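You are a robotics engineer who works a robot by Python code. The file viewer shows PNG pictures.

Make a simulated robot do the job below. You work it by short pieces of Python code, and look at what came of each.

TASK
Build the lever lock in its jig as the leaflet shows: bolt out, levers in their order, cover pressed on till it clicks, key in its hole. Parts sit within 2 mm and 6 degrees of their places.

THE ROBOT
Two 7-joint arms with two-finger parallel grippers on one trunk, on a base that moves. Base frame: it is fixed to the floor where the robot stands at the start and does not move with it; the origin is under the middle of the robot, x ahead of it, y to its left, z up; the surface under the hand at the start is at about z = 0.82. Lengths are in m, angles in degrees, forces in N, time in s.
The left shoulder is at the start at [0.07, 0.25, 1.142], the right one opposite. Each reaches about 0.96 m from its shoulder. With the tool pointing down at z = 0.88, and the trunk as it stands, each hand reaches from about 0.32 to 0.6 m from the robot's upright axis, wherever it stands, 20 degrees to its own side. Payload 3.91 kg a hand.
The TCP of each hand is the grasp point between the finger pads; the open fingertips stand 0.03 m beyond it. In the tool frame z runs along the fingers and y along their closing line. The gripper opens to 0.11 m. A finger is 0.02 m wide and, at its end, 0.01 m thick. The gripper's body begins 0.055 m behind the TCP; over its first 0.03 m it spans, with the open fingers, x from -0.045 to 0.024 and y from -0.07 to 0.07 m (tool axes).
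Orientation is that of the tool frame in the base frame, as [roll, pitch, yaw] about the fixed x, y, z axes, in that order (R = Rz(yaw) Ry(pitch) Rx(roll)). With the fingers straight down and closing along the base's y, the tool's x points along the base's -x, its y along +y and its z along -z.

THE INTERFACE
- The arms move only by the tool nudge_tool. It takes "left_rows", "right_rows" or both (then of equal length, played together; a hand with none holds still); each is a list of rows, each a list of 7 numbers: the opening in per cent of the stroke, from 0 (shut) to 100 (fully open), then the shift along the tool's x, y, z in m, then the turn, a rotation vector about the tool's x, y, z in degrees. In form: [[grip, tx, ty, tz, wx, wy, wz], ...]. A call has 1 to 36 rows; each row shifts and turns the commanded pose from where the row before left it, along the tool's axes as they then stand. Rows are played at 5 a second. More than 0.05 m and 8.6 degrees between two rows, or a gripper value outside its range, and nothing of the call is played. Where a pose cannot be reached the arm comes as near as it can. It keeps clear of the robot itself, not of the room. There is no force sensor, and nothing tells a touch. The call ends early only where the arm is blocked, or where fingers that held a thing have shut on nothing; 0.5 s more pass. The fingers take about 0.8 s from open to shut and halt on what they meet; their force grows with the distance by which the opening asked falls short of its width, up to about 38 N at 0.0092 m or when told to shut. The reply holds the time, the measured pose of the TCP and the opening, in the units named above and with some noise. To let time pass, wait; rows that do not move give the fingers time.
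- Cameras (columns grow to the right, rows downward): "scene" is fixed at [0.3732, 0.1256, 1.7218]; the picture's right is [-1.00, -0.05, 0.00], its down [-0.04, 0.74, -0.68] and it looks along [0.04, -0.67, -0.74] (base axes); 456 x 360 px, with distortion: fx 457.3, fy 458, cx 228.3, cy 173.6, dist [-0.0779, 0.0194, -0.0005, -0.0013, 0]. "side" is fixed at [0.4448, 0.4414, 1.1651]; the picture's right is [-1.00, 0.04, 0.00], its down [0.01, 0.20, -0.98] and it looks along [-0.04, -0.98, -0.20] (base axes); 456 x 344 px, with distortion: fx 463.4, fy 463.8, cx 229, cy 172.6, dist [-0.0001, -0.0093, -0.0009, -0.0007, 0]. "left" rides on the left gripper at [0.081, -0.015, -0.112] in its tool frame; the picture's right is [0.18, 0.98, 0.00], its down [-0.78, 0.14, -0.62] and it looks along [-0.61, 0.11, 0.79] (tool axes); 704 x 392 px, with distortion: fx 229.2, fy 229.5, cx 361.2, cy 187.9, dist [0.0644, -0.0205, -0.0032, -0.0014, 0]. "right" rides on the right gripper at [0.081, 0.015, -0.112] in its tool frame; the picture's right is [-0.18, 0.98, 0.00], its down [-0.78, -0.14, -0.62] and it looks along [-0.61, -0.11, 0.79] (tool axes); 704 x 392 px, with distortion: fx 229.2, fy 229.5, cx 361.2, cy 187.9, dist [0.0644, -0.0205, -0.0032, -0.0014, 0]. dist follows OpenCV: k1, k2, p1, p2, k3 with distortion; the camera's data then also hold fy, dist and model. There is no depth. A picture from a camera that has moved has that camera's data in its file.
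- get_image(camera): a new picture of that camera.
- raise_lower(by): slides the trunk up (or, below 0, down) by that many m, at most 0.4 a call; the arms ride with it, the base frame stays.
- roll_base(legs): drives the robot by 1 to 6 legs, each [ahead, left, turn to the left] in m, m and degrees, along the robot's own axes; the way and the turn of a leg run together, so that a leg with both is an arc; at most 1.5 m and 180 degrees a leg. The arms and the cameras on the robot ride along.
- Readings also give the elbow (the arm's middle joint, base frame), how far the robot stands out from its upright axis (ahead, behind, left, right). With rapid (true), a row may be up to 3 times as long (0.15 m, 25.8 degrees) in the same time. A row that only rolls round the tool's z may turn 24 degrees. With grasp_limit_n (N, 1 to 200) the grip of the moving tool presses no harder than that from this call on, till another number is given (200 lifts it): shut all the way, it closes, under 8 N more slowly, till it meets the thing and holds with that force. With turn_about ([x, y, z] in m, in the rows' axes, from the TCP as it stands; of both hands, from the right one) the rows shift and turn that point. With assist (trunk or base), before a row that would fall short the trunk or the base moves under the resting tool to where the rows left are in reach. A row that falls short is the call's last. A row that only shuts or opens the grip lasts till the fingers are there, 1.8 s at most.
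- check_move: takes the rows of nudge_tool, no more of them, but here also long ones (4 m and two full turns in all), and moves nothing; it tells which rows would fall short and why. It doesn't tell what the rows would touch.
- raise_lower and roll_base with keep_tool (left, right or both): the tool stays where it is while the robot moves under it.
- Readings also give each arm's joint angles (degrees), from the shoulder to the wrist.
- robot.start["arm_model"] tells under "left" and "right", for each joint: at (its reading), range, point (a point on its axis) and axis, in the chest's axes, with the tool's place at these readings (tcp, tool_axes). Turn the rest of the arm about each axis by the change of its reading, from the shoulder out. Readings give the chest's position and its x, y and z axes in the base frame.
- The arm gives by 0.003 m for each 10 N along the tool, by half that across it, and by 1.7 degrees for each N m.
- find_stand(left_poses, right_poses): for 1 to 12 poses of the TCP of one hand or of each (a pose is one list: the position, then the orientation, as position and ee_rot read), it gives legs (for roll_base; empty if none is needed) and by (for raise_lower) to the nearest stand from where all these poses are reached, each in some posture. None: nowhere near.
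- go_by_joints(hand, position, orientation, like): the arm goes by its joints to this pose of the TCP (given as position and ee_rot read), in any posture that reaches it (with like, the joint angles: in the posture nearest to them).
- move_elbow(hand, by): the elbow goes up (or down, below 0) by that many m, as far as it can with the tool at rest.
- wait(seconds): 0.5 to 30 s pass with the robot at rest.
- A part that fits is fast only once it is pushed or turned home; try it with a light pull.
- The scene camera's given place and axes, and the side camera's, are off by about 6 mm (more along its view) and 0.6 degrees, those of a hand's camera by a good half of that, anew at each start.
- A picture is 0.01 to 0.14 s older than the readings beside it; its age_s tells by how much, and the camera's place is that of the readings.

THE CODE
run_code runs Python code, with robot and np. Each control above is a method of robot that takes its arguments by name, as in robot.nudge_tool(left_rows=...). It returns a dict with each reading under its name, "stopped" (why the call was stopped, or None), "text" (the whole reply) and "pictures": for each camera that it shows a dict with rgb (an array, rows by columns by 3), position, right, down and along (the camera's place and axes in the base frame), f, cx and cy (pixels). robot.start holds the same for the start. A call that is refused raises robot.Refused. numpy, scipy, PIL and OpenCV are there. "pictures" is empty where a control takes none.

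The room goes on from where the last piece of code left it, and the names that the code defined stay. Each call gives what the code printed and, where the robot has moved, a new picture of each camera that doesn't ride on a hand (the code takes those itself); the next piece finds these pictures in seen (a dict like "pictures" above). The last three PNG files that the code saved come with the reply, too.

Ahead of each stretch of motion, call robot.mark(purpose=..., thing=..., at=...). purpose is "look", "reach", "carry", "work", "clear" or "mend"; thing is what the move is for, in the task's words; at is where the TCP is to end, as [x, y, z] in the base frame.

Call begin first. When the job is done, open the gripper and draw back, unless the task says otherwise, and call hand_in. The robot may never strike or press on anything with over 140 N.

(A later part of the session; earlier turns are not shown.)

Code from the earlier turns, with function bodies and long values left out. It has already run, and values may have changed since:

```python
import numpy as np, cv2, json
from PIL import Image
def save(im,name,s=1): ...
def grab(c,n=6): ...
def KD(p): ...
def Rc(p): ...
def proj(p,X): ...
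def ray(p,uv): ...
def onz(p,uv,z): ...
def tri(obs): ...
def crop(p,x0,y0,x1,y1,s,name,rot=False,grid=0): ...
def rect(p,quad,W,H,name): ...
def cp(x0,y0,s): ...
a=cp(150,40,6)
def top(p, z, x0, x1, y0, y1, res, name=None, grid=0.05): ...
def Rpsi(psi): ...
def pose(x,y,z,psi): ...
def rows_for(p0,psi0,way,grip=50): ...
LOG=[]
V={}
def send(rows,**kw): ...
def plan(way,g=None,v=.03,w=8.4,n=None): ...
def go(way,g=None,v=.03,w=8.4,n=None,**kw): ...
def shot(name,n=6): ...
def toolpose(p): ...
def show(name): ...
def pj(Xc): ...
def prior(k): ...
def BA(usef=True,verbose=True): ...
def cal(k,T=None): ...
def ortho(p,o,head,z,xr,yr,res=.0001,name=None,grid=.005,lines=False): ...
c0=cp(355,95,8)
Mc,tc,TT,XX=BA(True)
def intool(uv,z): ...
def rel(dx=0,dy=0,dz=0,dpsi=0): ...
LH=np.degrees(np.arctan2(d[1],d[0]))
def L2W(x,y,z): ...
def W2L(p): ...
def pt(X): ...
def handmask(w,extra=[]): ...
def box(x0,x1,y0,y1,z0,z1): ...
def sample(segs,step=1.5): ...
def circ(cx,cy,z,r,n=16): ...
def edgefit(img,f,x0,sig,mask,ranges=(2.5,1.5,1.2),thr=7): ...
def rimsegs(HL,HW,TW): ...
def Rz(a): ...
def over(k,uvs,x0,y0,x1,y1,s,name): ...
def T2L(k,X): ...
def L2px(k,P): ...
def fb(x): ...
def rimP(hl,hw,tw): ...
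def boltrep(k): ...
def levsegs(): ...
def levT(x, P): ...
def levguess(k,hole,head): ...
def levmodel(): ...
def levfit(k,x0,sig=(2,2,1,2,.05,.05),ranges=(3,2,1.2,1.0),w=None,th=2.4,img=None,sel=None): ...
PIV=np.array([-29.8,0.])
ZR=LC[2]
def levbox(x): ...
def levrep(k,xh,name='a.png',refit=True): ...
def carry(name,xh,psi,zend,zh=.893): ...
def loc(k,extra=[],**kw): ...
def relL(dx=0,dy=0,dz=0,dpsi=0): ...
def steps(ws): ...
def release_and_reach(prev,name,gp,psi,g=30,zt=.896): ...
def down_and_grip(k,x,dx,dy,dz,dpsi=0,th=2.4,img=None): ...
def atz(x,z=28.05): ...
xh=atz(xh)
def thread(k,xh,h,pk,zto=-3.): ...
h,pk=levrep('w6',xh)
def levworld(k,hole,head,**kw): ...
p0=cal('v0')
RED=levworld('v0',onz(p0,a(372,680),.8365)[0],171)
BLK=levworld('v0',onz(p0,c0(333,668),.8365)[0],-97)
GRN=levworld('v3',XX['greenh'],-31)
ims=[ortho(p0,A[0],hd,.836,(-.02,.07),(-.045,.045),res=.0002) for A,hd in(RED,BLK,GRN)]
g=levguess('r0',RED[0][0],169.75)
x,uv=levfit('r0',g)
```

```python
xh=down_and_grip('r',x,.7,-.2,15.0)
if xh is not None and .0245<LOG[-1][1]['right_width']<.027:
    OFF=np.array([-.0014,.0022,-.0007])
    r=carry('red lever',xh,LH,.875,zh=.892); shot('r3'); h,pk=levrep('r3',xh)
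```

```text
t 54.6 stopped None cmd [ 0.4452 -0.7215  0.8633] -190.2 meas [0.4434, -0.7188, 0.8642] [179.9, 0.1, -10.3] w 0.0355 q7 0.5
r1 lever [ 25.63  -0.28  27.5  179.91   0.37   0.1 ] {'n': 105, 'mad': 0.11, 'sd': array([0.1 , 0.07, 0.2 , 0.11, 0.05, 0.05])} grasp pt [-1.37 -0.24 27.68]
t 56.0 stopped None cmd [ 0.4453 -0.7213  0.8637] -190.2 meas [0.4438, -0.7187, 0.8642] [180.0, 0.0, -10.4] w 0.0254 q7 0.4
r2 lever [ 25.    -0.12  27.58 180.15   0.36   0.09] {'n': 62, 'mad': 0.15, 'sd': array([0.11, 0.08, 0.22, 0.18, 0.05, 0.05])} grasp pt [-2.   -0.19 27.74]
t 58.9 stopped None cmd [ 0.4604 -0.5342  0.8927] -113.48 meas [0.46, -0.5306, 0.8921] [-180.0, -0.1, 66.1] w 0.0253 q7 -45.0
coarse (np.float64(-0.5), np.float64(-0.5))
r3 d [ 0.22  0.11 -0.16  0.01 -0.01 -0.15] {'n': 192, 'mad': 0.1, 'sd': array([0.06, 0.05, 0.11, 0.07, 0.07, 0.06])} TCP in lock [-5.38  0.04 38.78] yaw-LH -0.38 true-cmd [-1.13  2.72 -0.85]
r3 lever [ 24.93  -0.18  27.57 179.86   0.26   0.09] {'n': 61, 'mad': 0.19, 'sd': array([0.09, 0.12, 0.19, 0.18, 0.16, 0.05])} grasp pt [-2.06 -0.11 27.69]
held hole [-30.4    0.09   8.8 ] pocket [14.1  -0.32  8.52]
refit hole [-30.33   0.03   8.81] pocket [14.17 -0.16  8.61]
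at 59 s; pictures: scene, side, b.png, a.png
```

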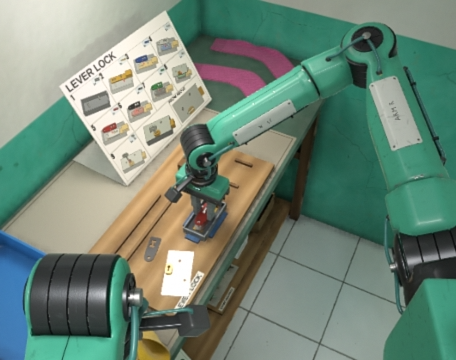

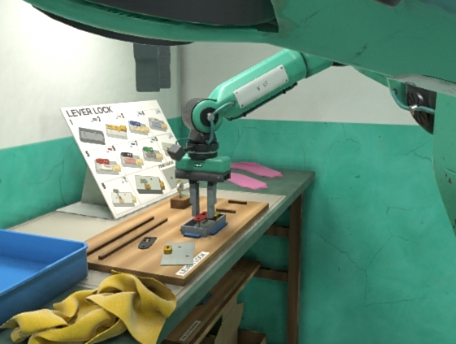

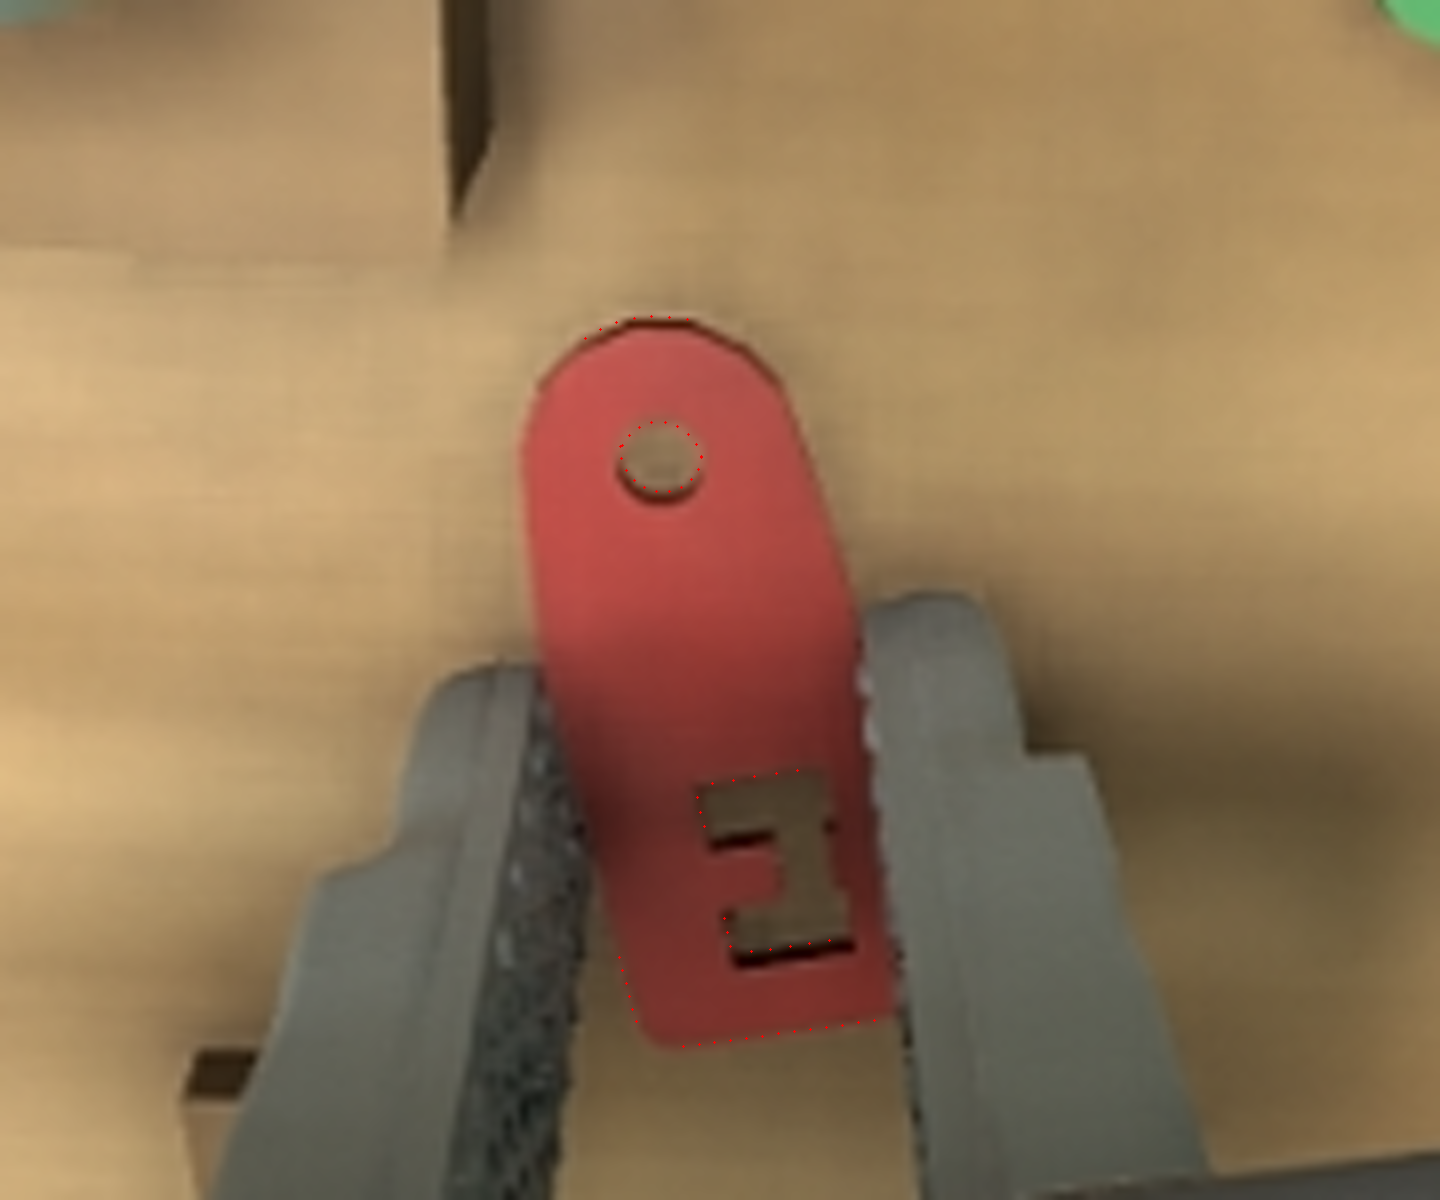

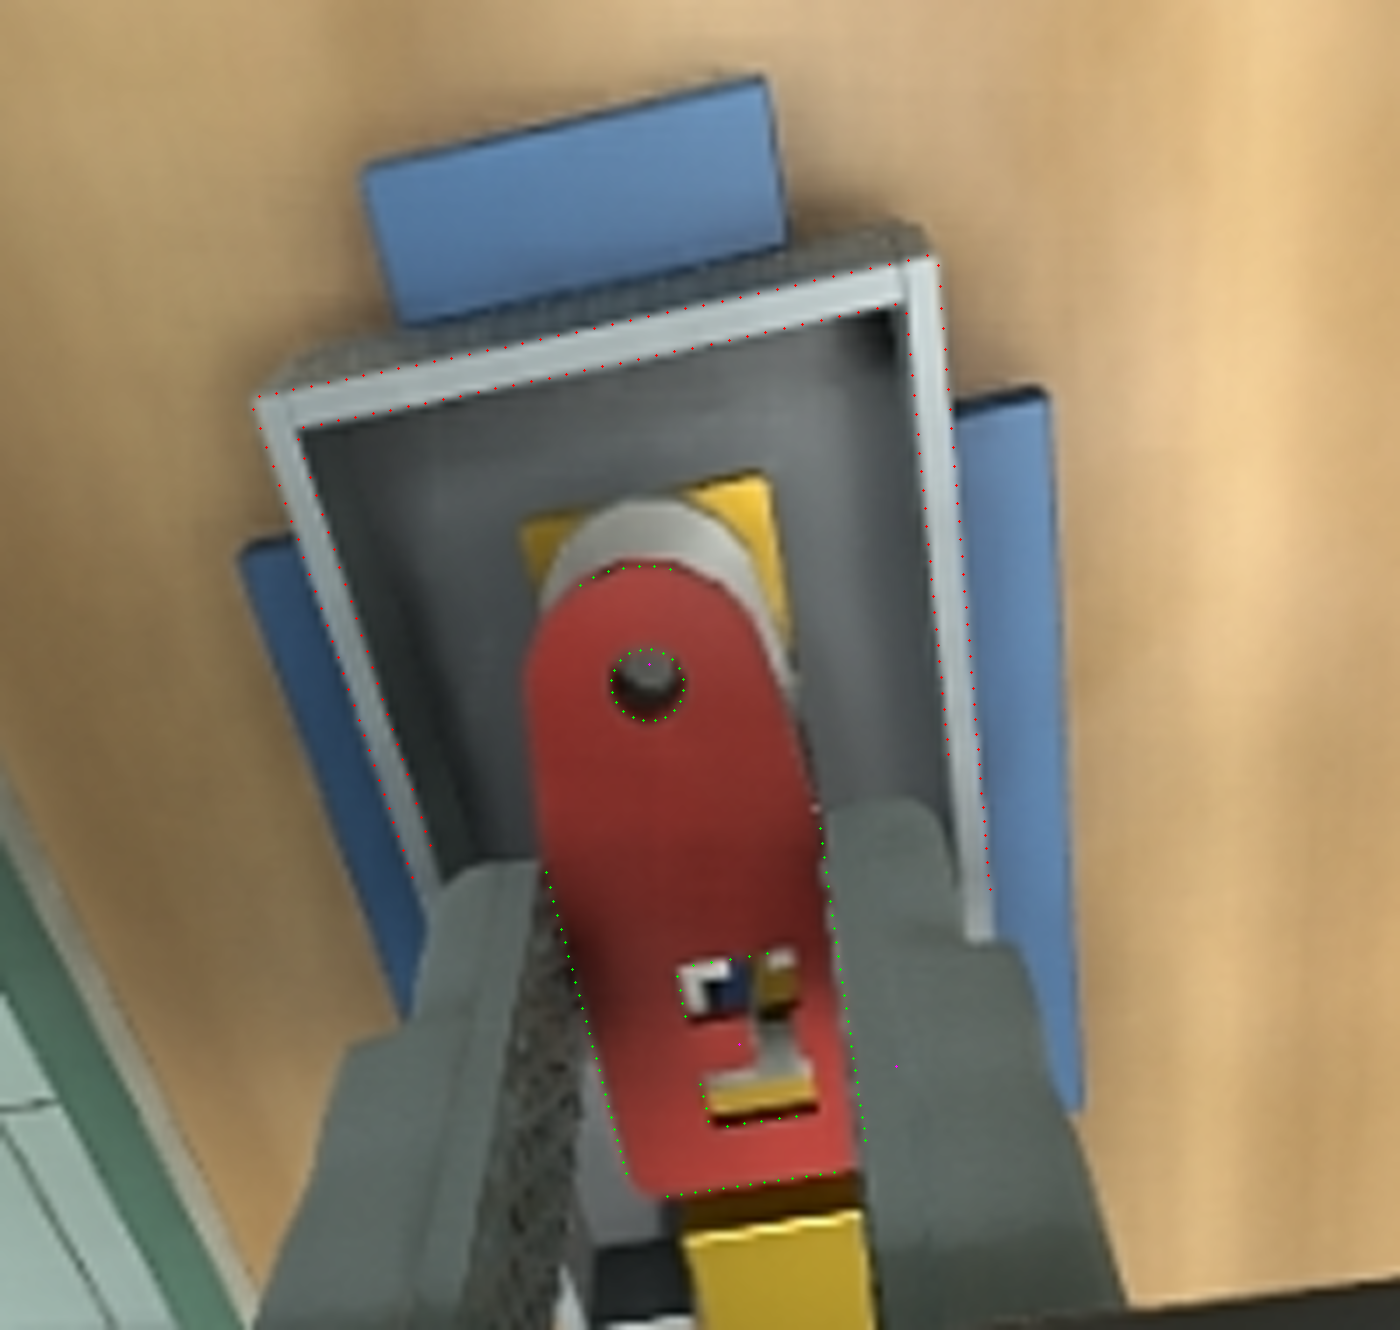

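```python
PIV=np.array([-29.65,0.])
def seat(k,xh,h,z):
    if h[2]>-2.2: print('NOT DOWN');return h,None
    e=np.clip(PIV-h[:2],-.5,.5)*.7
    go([relL(*e,z-h[2])],n=2);shot(k+'6');return levrep(k+'6',xh,'c.png')
h,pk=thread('r',xh,h,pk);h,pk=seat('r',xh,h,-8.0)
```

```text
t 59.5 stopped None cmd [ 0.4601 -0.5348  0.8896] -113.48 meas [0.4586, -0.5314, 0.8881] [-180.0, -0.2, 66.0] w 0.0253 q7 -44.8
coarse (np.float64(-0.5), np.float64(-0.5))
r4 d [ 0.32  0.35  0.44  0.01 -0.01 -0.07] {'n': 191, 'mad': 0.1, 'sd': array([0.05, 0.05, 0.11, 0.07, 0.07, 0.05])} TCP in lock [-5.2  -0.67 35.19] yaw-LH -0.46 true-cmd [-1.48  3.48 -1.33]
r4 lever [ 24.94  -0.54  27.6  179.42   0.18   0.09] {'n': 59, 'mad': 0.17, 'sd': array([0.09, 0.1 , 0.19, 0.15, 0.17, 0.05])} grasp pt [-2.06 -0.26 27.68]
held hole [-30.2   -0.6    5.21] pocket [14.29 -1.07  4.94]
refit hole [-30.15  -1.02   5.19] pocket [14.35 -0.92  5.06]
t 60.7 stopped None cmd [ 0.4604 -0.5355  0.8814] -113.48 meas [0.4589, -0.531, 0.8814] [-180.0, -0.3, 66.2] w 0.0253 q7 -45.1
coarse (np.float64(0.5), np.float64(-1.5))
r5 d [ 0.08  0.05 -0.85  0.02 -0.02  0.13] {'n': 185, 'mad': 0.1, 'sd': array([0.05, 0.04, 0.1 , 0.07, 0.07, 0.05])} TCP in lock [-4.66  0.62 27.45] yaw-LH -0.22 true-cmd [-0.79  3.1  -0.87]
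r5 lever [ 24.67   0.01  27.6  180.06   1.2    0.09] {'n': 53, 'mad': 0.15, 'sd': array([0.09, 0.1 , 0.2 , 0.16, 0.18, 0.05])} grasp pt [-2.33 -0.01 28.17]
held hole [-29.76   0.51  -2.45] pocket [14.74  0.22 -2.86]
refit hole [-29.46   0.64  -2.48] pocket [15.02  0.42 -3.55]
t 61.3 stopped None cmd [ 0.46   -0.5354  0.8758] -113.48 meas [0.4597, -0.533, 0.875] [180.0, -0.4, 66.1] w 0.0253 q7 -44.9
coarse (np.float64(-0.5), np.float64(0.0))
r6 d [ 0.58  0.29  1.05  0.02 -0.01  0.06] {'n': 184, 'mad': 0.1, 'sd': array([0.04, 0.04, 0.1 , 0.07, 0.07, 0.05])} TCP in lock [-4.6   0.48 22.93] yaw-LH -0.29 true-cmd [-0.59  3.03  0.16]
r6 lever [ 24.78   0.03  27.67 180.3    1.05   0.09] {'n': 58, 'mad': 0.21, 'sd': array([0.1 , 0.1 , 0.22, 0.16, 0.2 , 0.05])} grasp pt [-2.22 -0.11 28.16]
held hole [-29.73   0.48  -6.94] pocket [14.76  0.13 -7.41]
refit hole [-29.55   0.63  -7.03] pocket [14.94  0.17 -8.04]
at 61 s; pictures: scene, side, a.png, b.png, c.png
```

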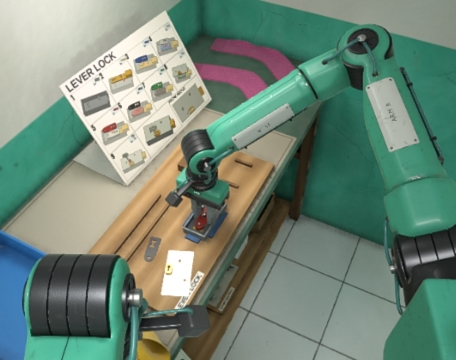

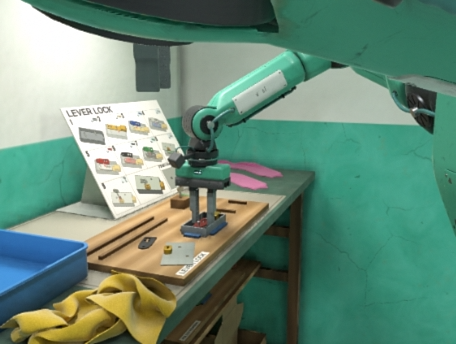

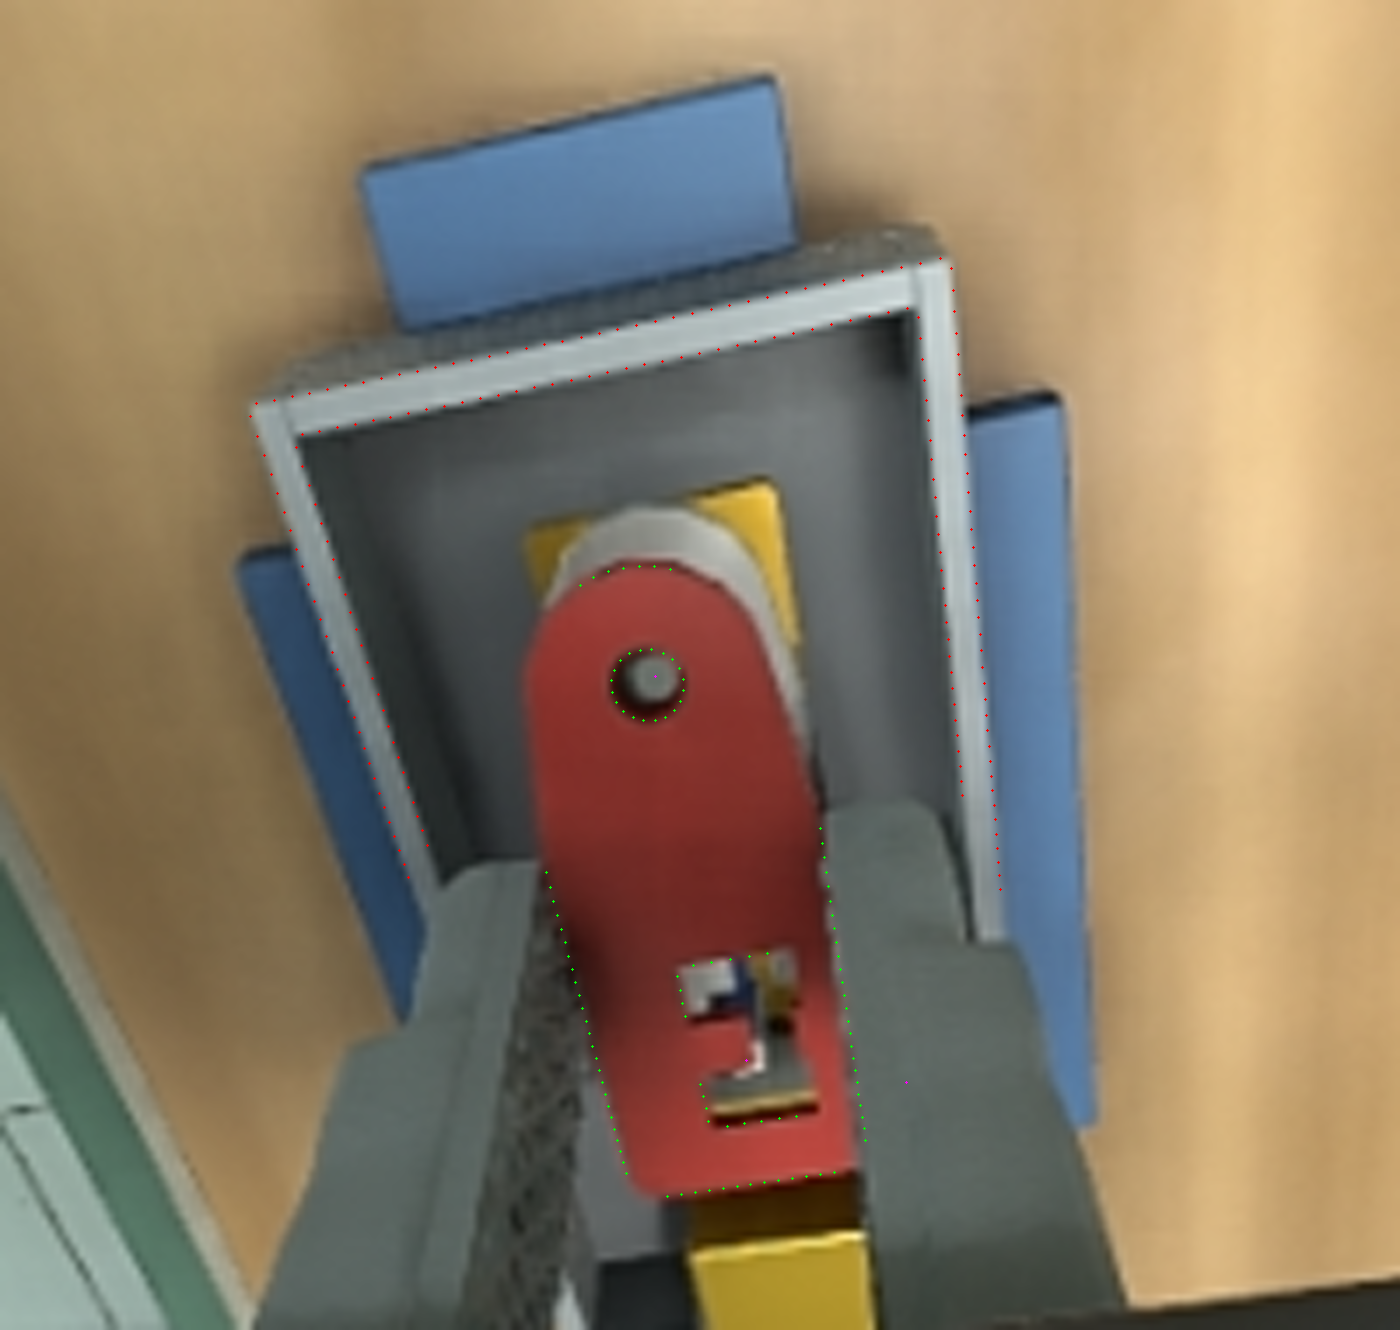

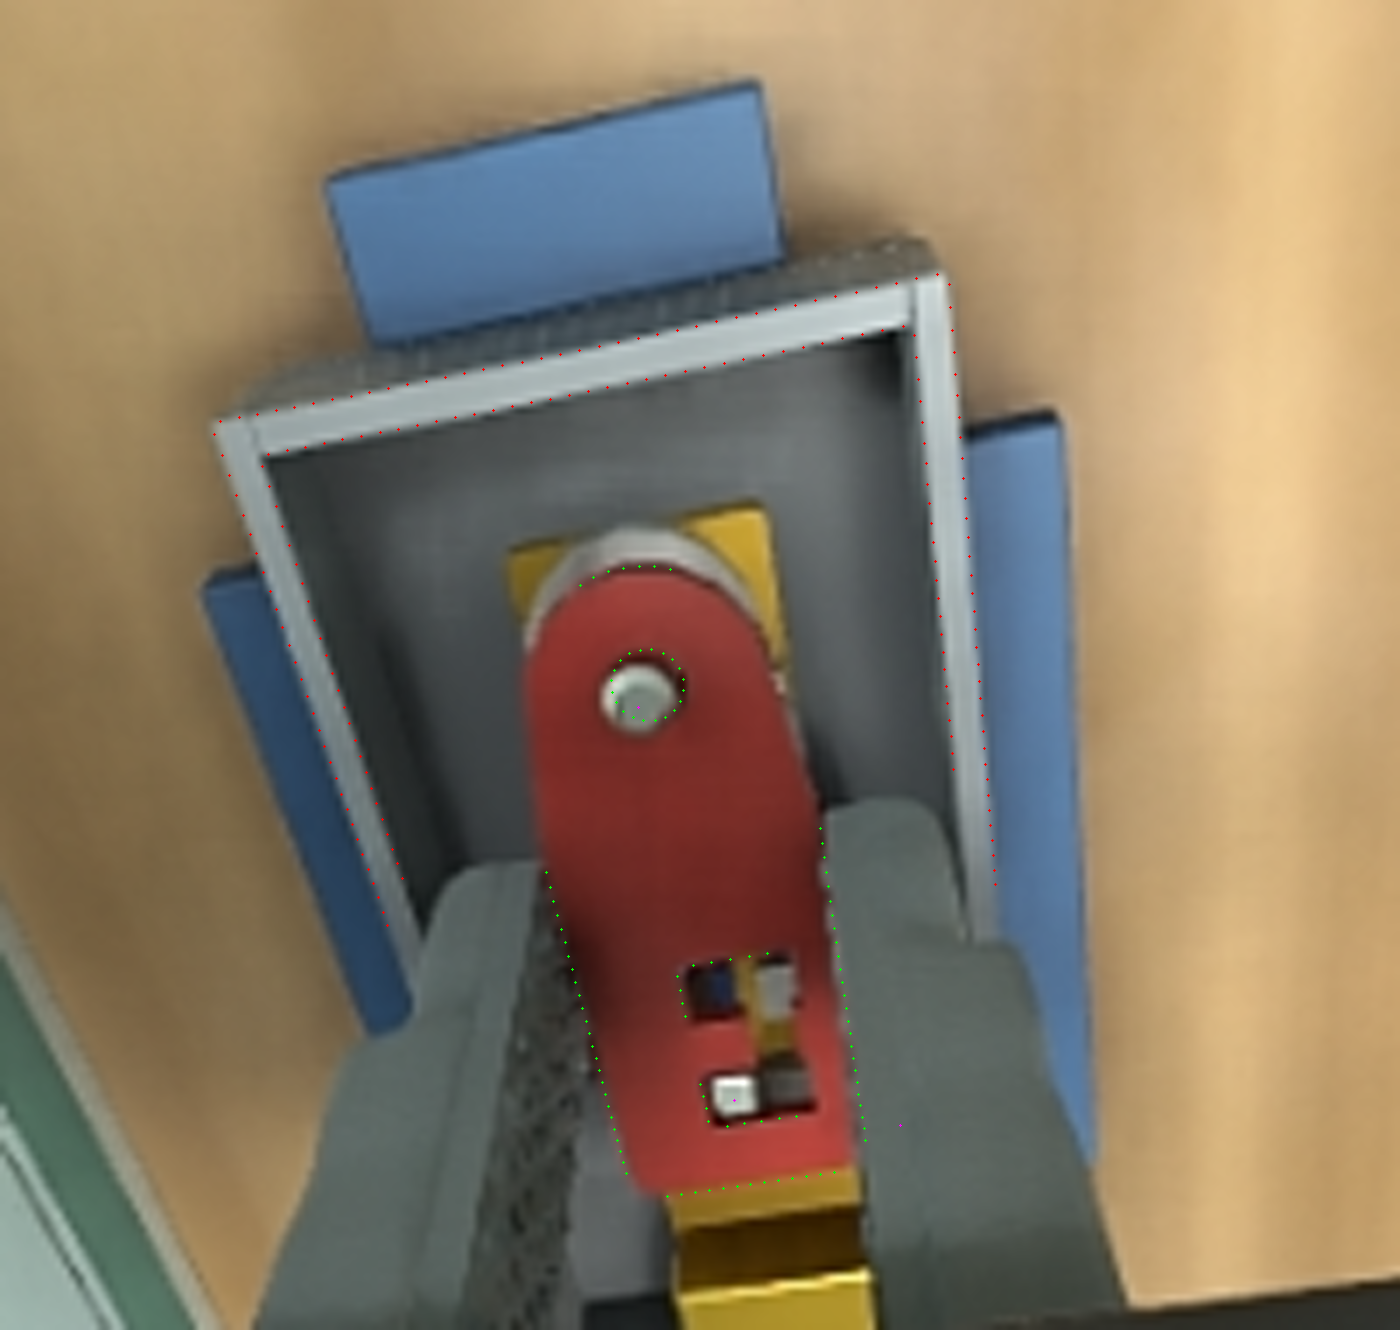

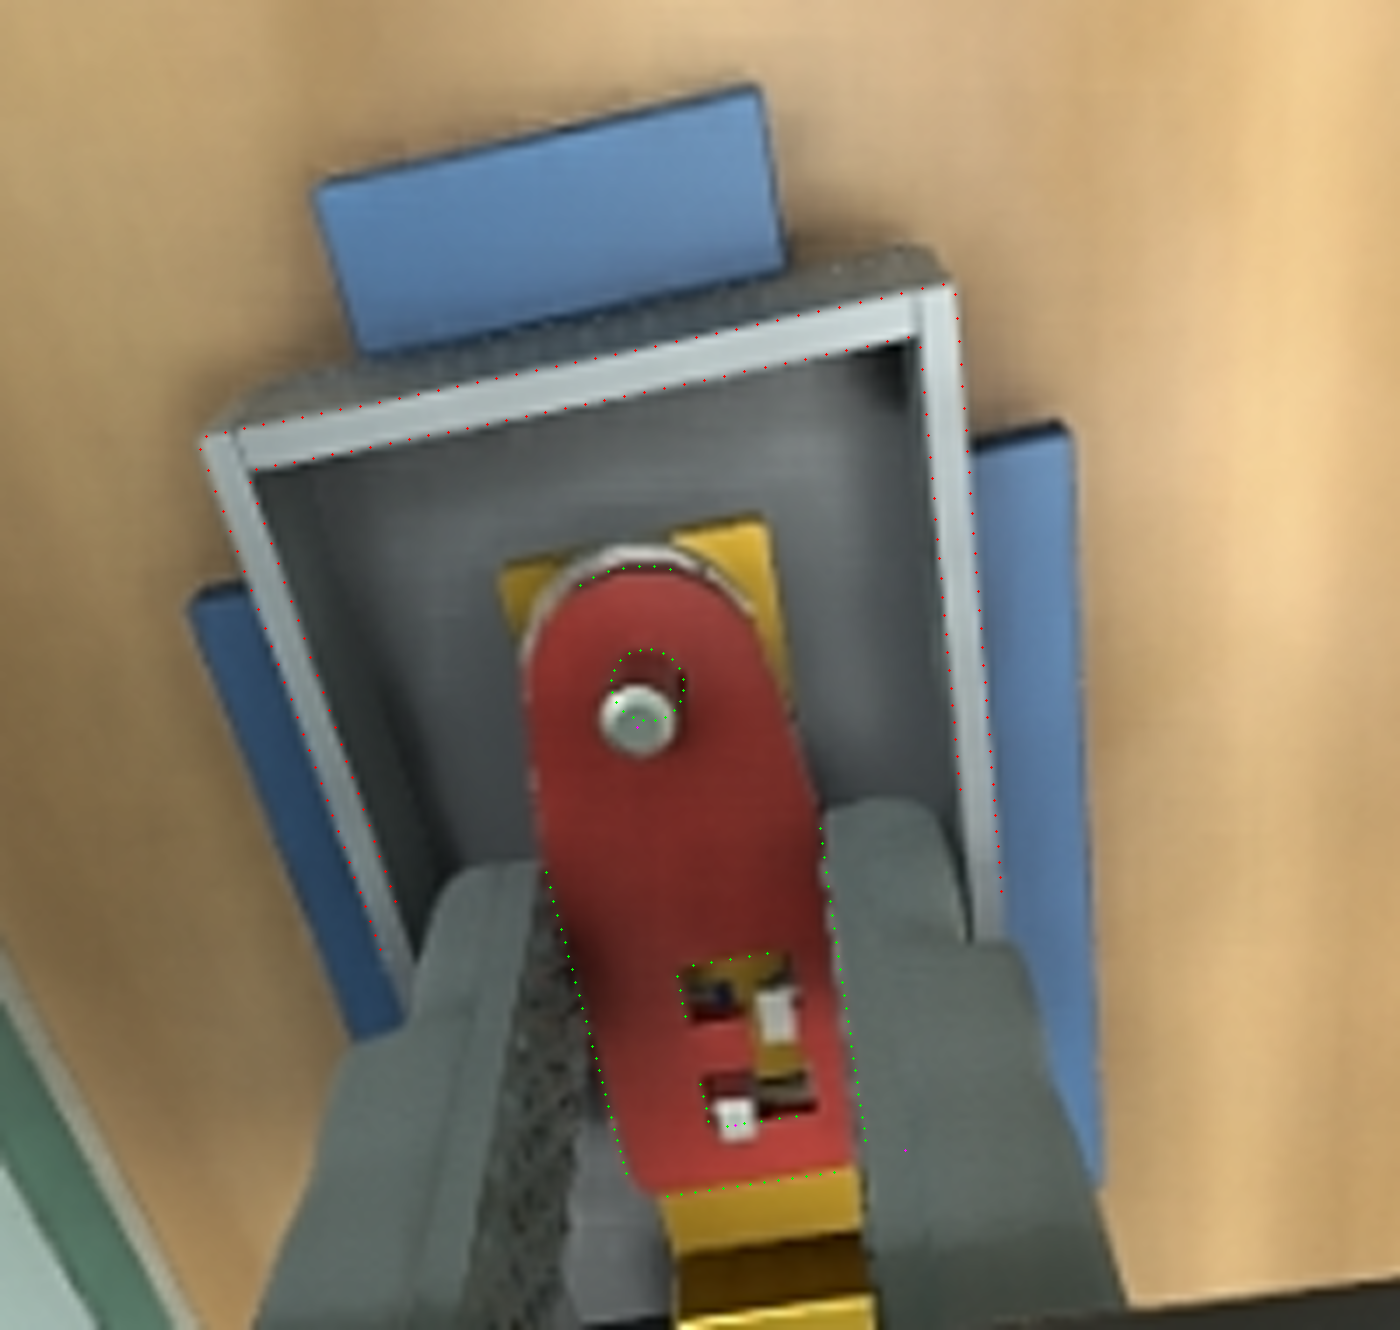

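```python
OFF=np.array([-.001,.0025,-.0003])
r=release_and_reach('red lever','black lever',(.5696,-.4472),-98.3,g=30); shot('k0')
g=levguess('k0',BLK[0][0],BLK[1]);print(g.round(2));x,uv=levfit('k0',g)
over('k0',[uv],270,60,450,210,8,'a.png');save(V['k0']['rgb'],'c.png',2)
def setrep(k,ztop,name):
    uv=loc(k);g=levguess(k,L2W(-29.8,0,ZR+ztop/1e3),LH);xx,uv2=levfit(k,g,sig=(1,1,1,2,.5,.05),ranges=(1.5,1,1))
    print('set',T2L(k,levT(xx,[0,0,0])[0]*1e3).round(2),T2L(k,levT(xx,[44.5,0,0])[0]*1e3).round(2));over(k,[uv,uv2],260,20,460,210,6,name)
setrep('red_set',-6,'b.png')
```

```text
t 62.8 stopped None cmd [ 0.46   -0.5354  0.894 ] -113.48 meas [0.4583, -0.5335, 0.894] [179.8, 0.1, 66.2] w 0.0292 q7 -45.1
t 64.7 stopped None cmd [ 0.5706 -0.4497  0.8783] -98.3 meas [0.5703, -0.4455, 0.8774] [-179.7, -0.1, 81.6] w 0.0324 q7 -55.7
[ 23.78   1.63  40.8  179.74   0.02   0.35]
k0 lever [ 24.63   1.23  41.14 180.     0.02   0.35] {'n': 95, 'mad': 0.1, 'sd': array([0.11, 0.07, 0.23, 0.12, 0.05, 0.05])} grasp pt [-2.37  1.23 41.15]
coarse (np.float64(0.0), np.float64(-0.5))
red_set d [-0.02 -0.1  -0.64 -0.01  0.    0.13] {'n': 202, 'mad': 0.1, 'sd': array([0.06, 0.05, 0.09, 0.06, 0.07, 0.05])} TCP in lock [-2.98 -0.12 39.65] yaw-LH -0.26 true-cmd [-1.79  1.79 -1.28]
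red_set lever [ 26.63   0.39  45.88 180.65  -0.06  -0.14] {'n': 75, 'mad': 0.19, 'sd': array([0.16, 0.09, 0.52, 0.18, 0.35, 0.05])} grasp pt [-0.37  0.09 45.85]
set [-29.51   0.5   -6.28] [14.99 -0.21 -6.13]
at 65 s; pictures: scene, side, a.png, c.png, b.png
```

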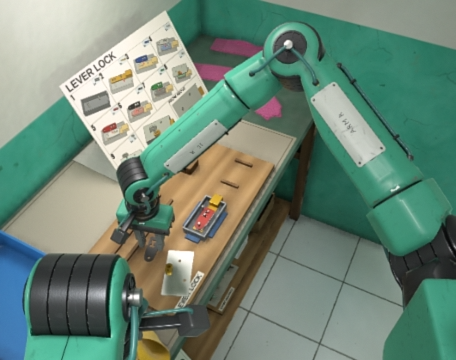

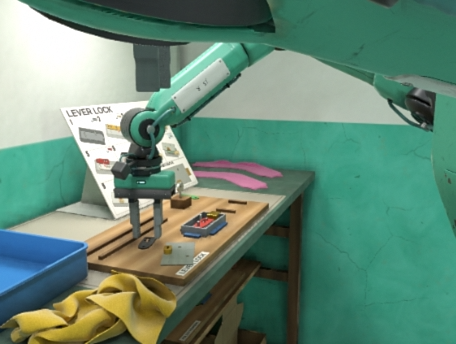

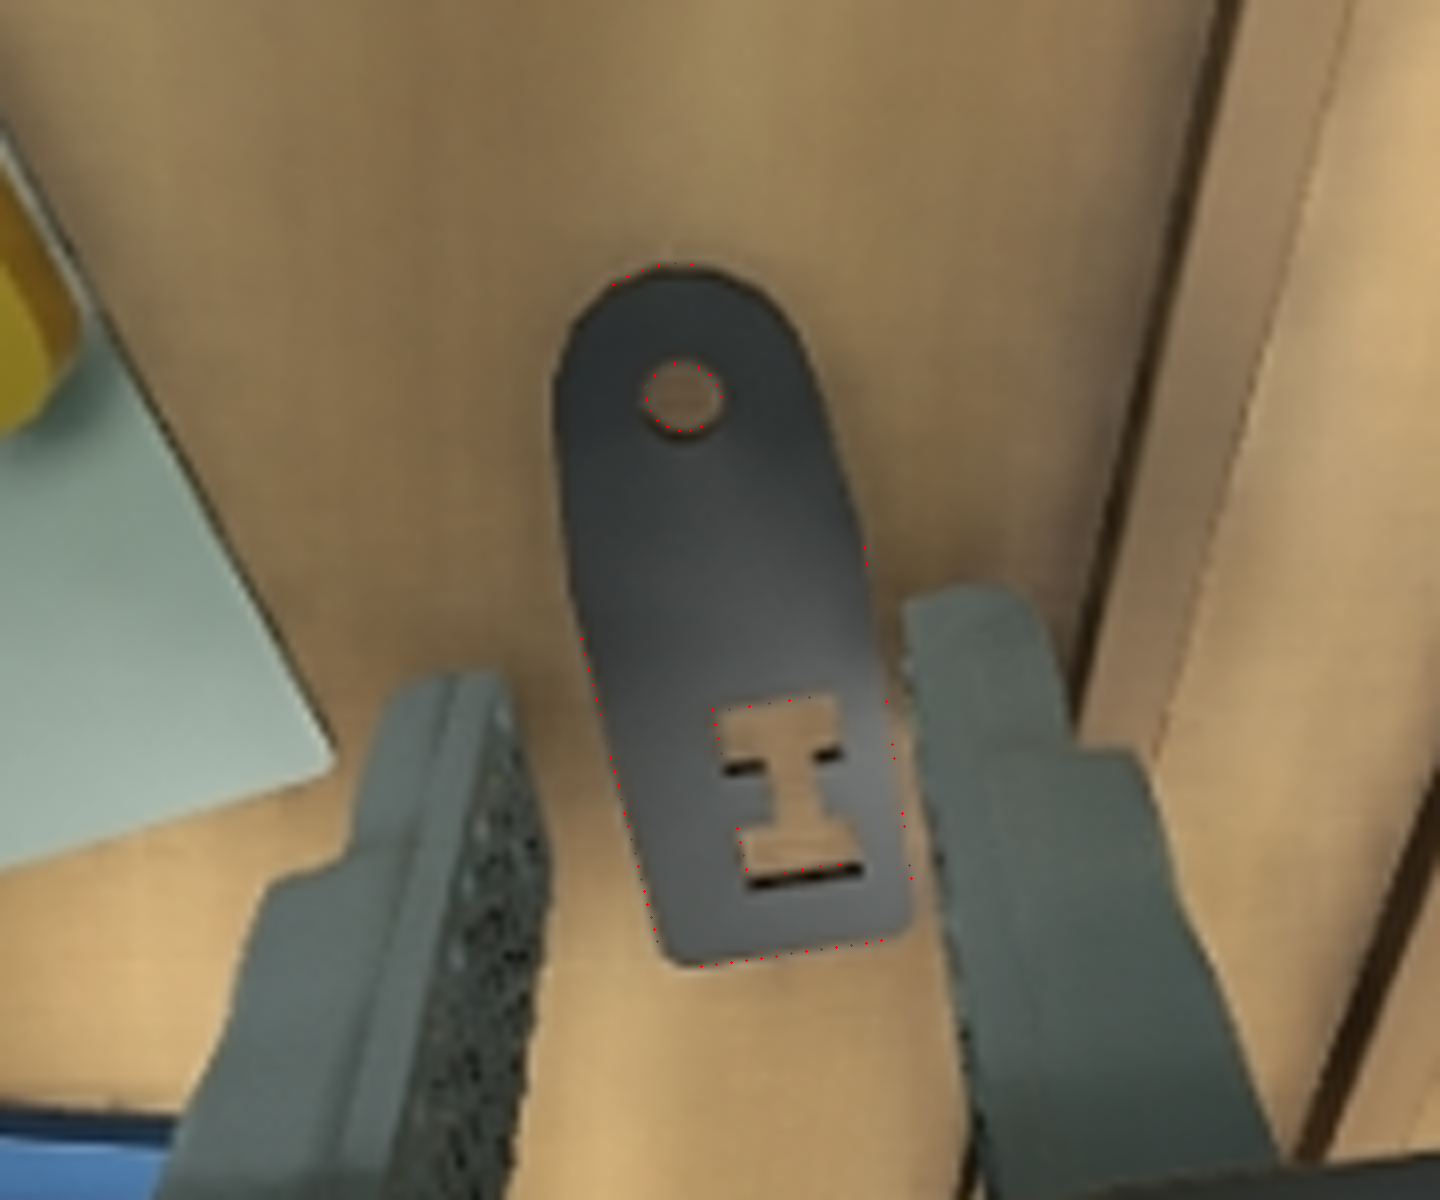

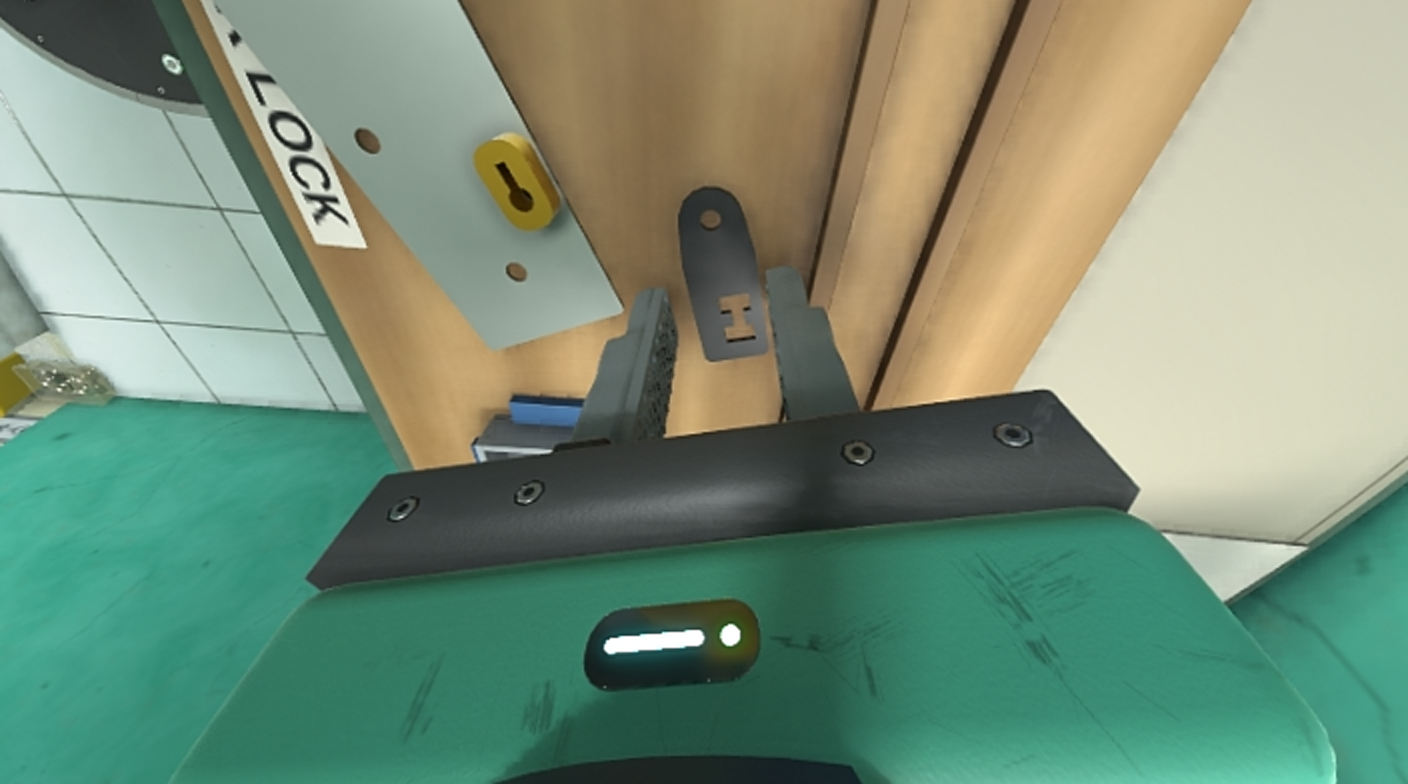

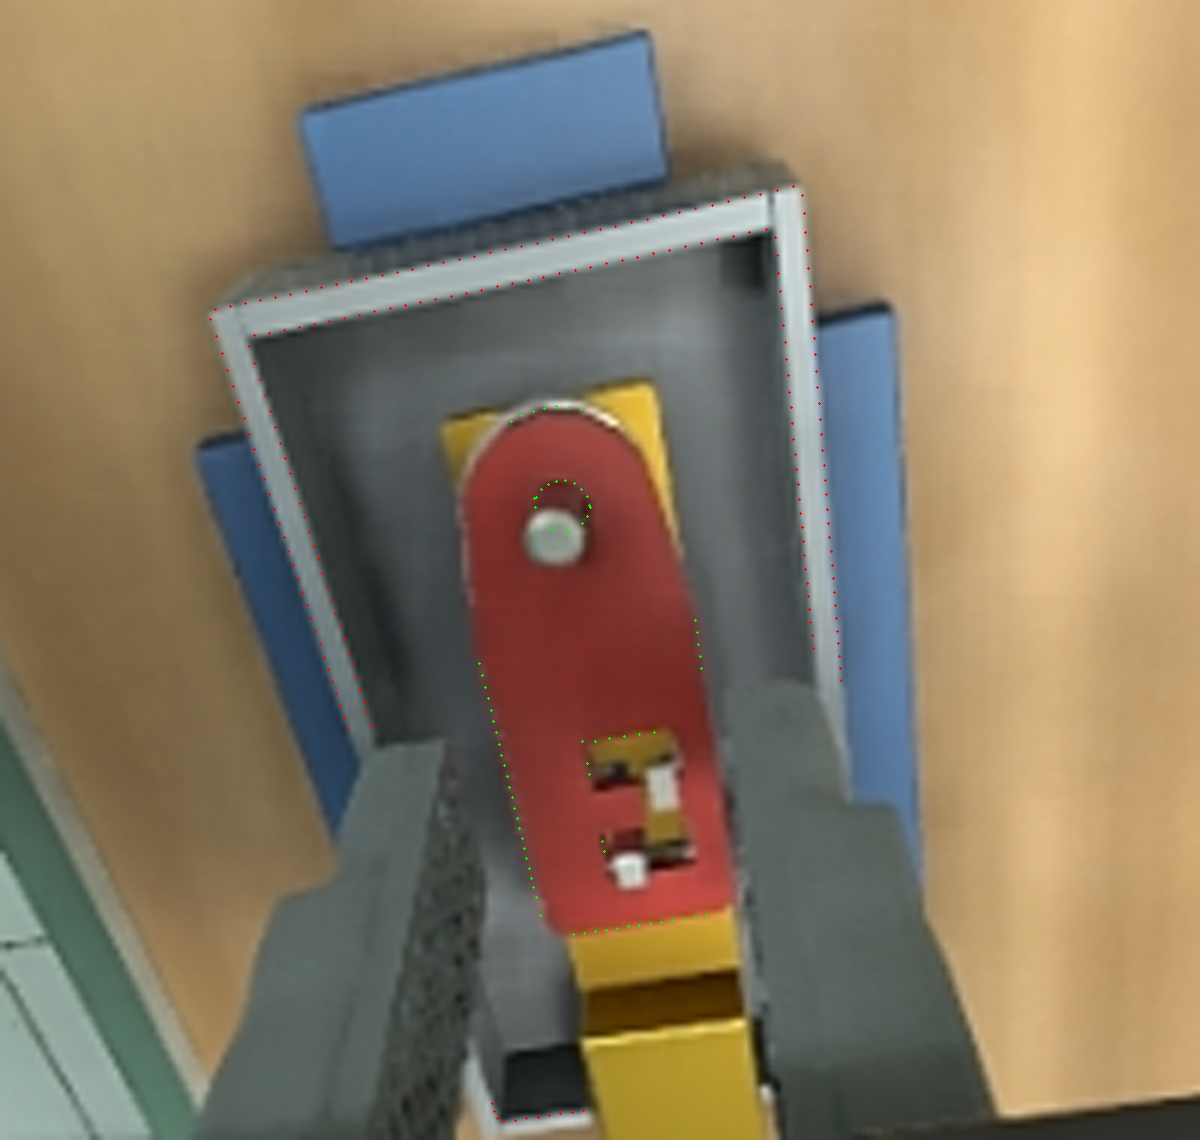

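```python
c8=cp(270,60,8);A=intool([c8(1216,0),c8(1070,680)],.0436)*1e3;yr=A[1,1]+(A[1,1]-A[0,1])/(A[1,0]-A[0,0])*(-10.3-A[1,0]);print(A,yr)
if yr>28.6:
    xh=down_and_grip('k',x,0,-.3,14.1)
    if xh is not None and .0245<LOG[-1][1]['right_width']<.027:
        OFF=np.array([-.0012,.0027,-.0008])
        r=carry('black lever',xh,LH,.877,zh=.8915); shot('k3'); h,pk=levrep('k3',xh)
```

```text
[[44.92308201 44.83960117 43.6       ]
 [-7.32397318 31.14915728 43.6       ]] 30.36934054309384
t 65.9 stopped None cmd [ 0.5703 -0.4497  0.8642] -98.3 meas [0.5686, -0.4474, 0.8649] [179.9, 0.0, 81.6] w 0.0324 q7 -55.5
k1 lever [ 26.52   1.57  27.96 180.08   0.02   0.35] {'n': 84, 'mad': 0.1, 'sd': array([0.1 , 0.07, 0.2 , 0.12, 0.05, 0.05])} grasp pt [-0.48  1.53 27.97]
t 67.1 stopped None cmd [ 0.571  -0.4498  0.8646] -98.3 meas [0.5711, -0.4467, 0.8641] [-179.9, 0.0, 81.4] w 0.0255 q7 -55.5
k2 lever [ 26.34   0.02  28.08 180.22   0.02   0.35] {'n': 64, 'mad': 0.19, 'sd': array([0.11, 0.1 , 0.23, 0.16, 0.05, 0.05])} grasp pt [-0.66 -0.09 28.09]
t 69.3 stopped None cmd [ 0.4597 -0.5361  0.8923] -113.48 meas [0.4588, -0.5339, 0.89] [180.0, -0.3, 66.4] w 0.0255 q7 -45.3
coarse (np.float64(0.0), np.float64(-0.5))
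k3 d [ 0.13  0.36 -0.21  0.01 -0.02  0.11] {'n': 192, 'mad': 0.1, 'sd': array([0.06, 0.05, 0.11, 0.07, 0.07, 0.05])} TCP in lock [-3.57  0.07 36.27] yaw-LH 0.02 true-cmd [-1.03  2.91 -2.96]
k3 lever [ 26.26  -0.42  28.07 179.81   0.01   0.35] {'n': 49, 'mad': 0.15, 'sd': array([0.08, 0.09, 0.18, 0.15, 0.16, 0.05])} grasp pt [-0.74 -0.33 28.07]
held hole [-29.99   0.1    5.86] pocket [14.51 -0.06  5.73]
refit hole [-29.91  -0.34   5.87] pocket [14.59 -0.17  5.75]
at 69 s; pictures: scene, side, b.png, a.png
```

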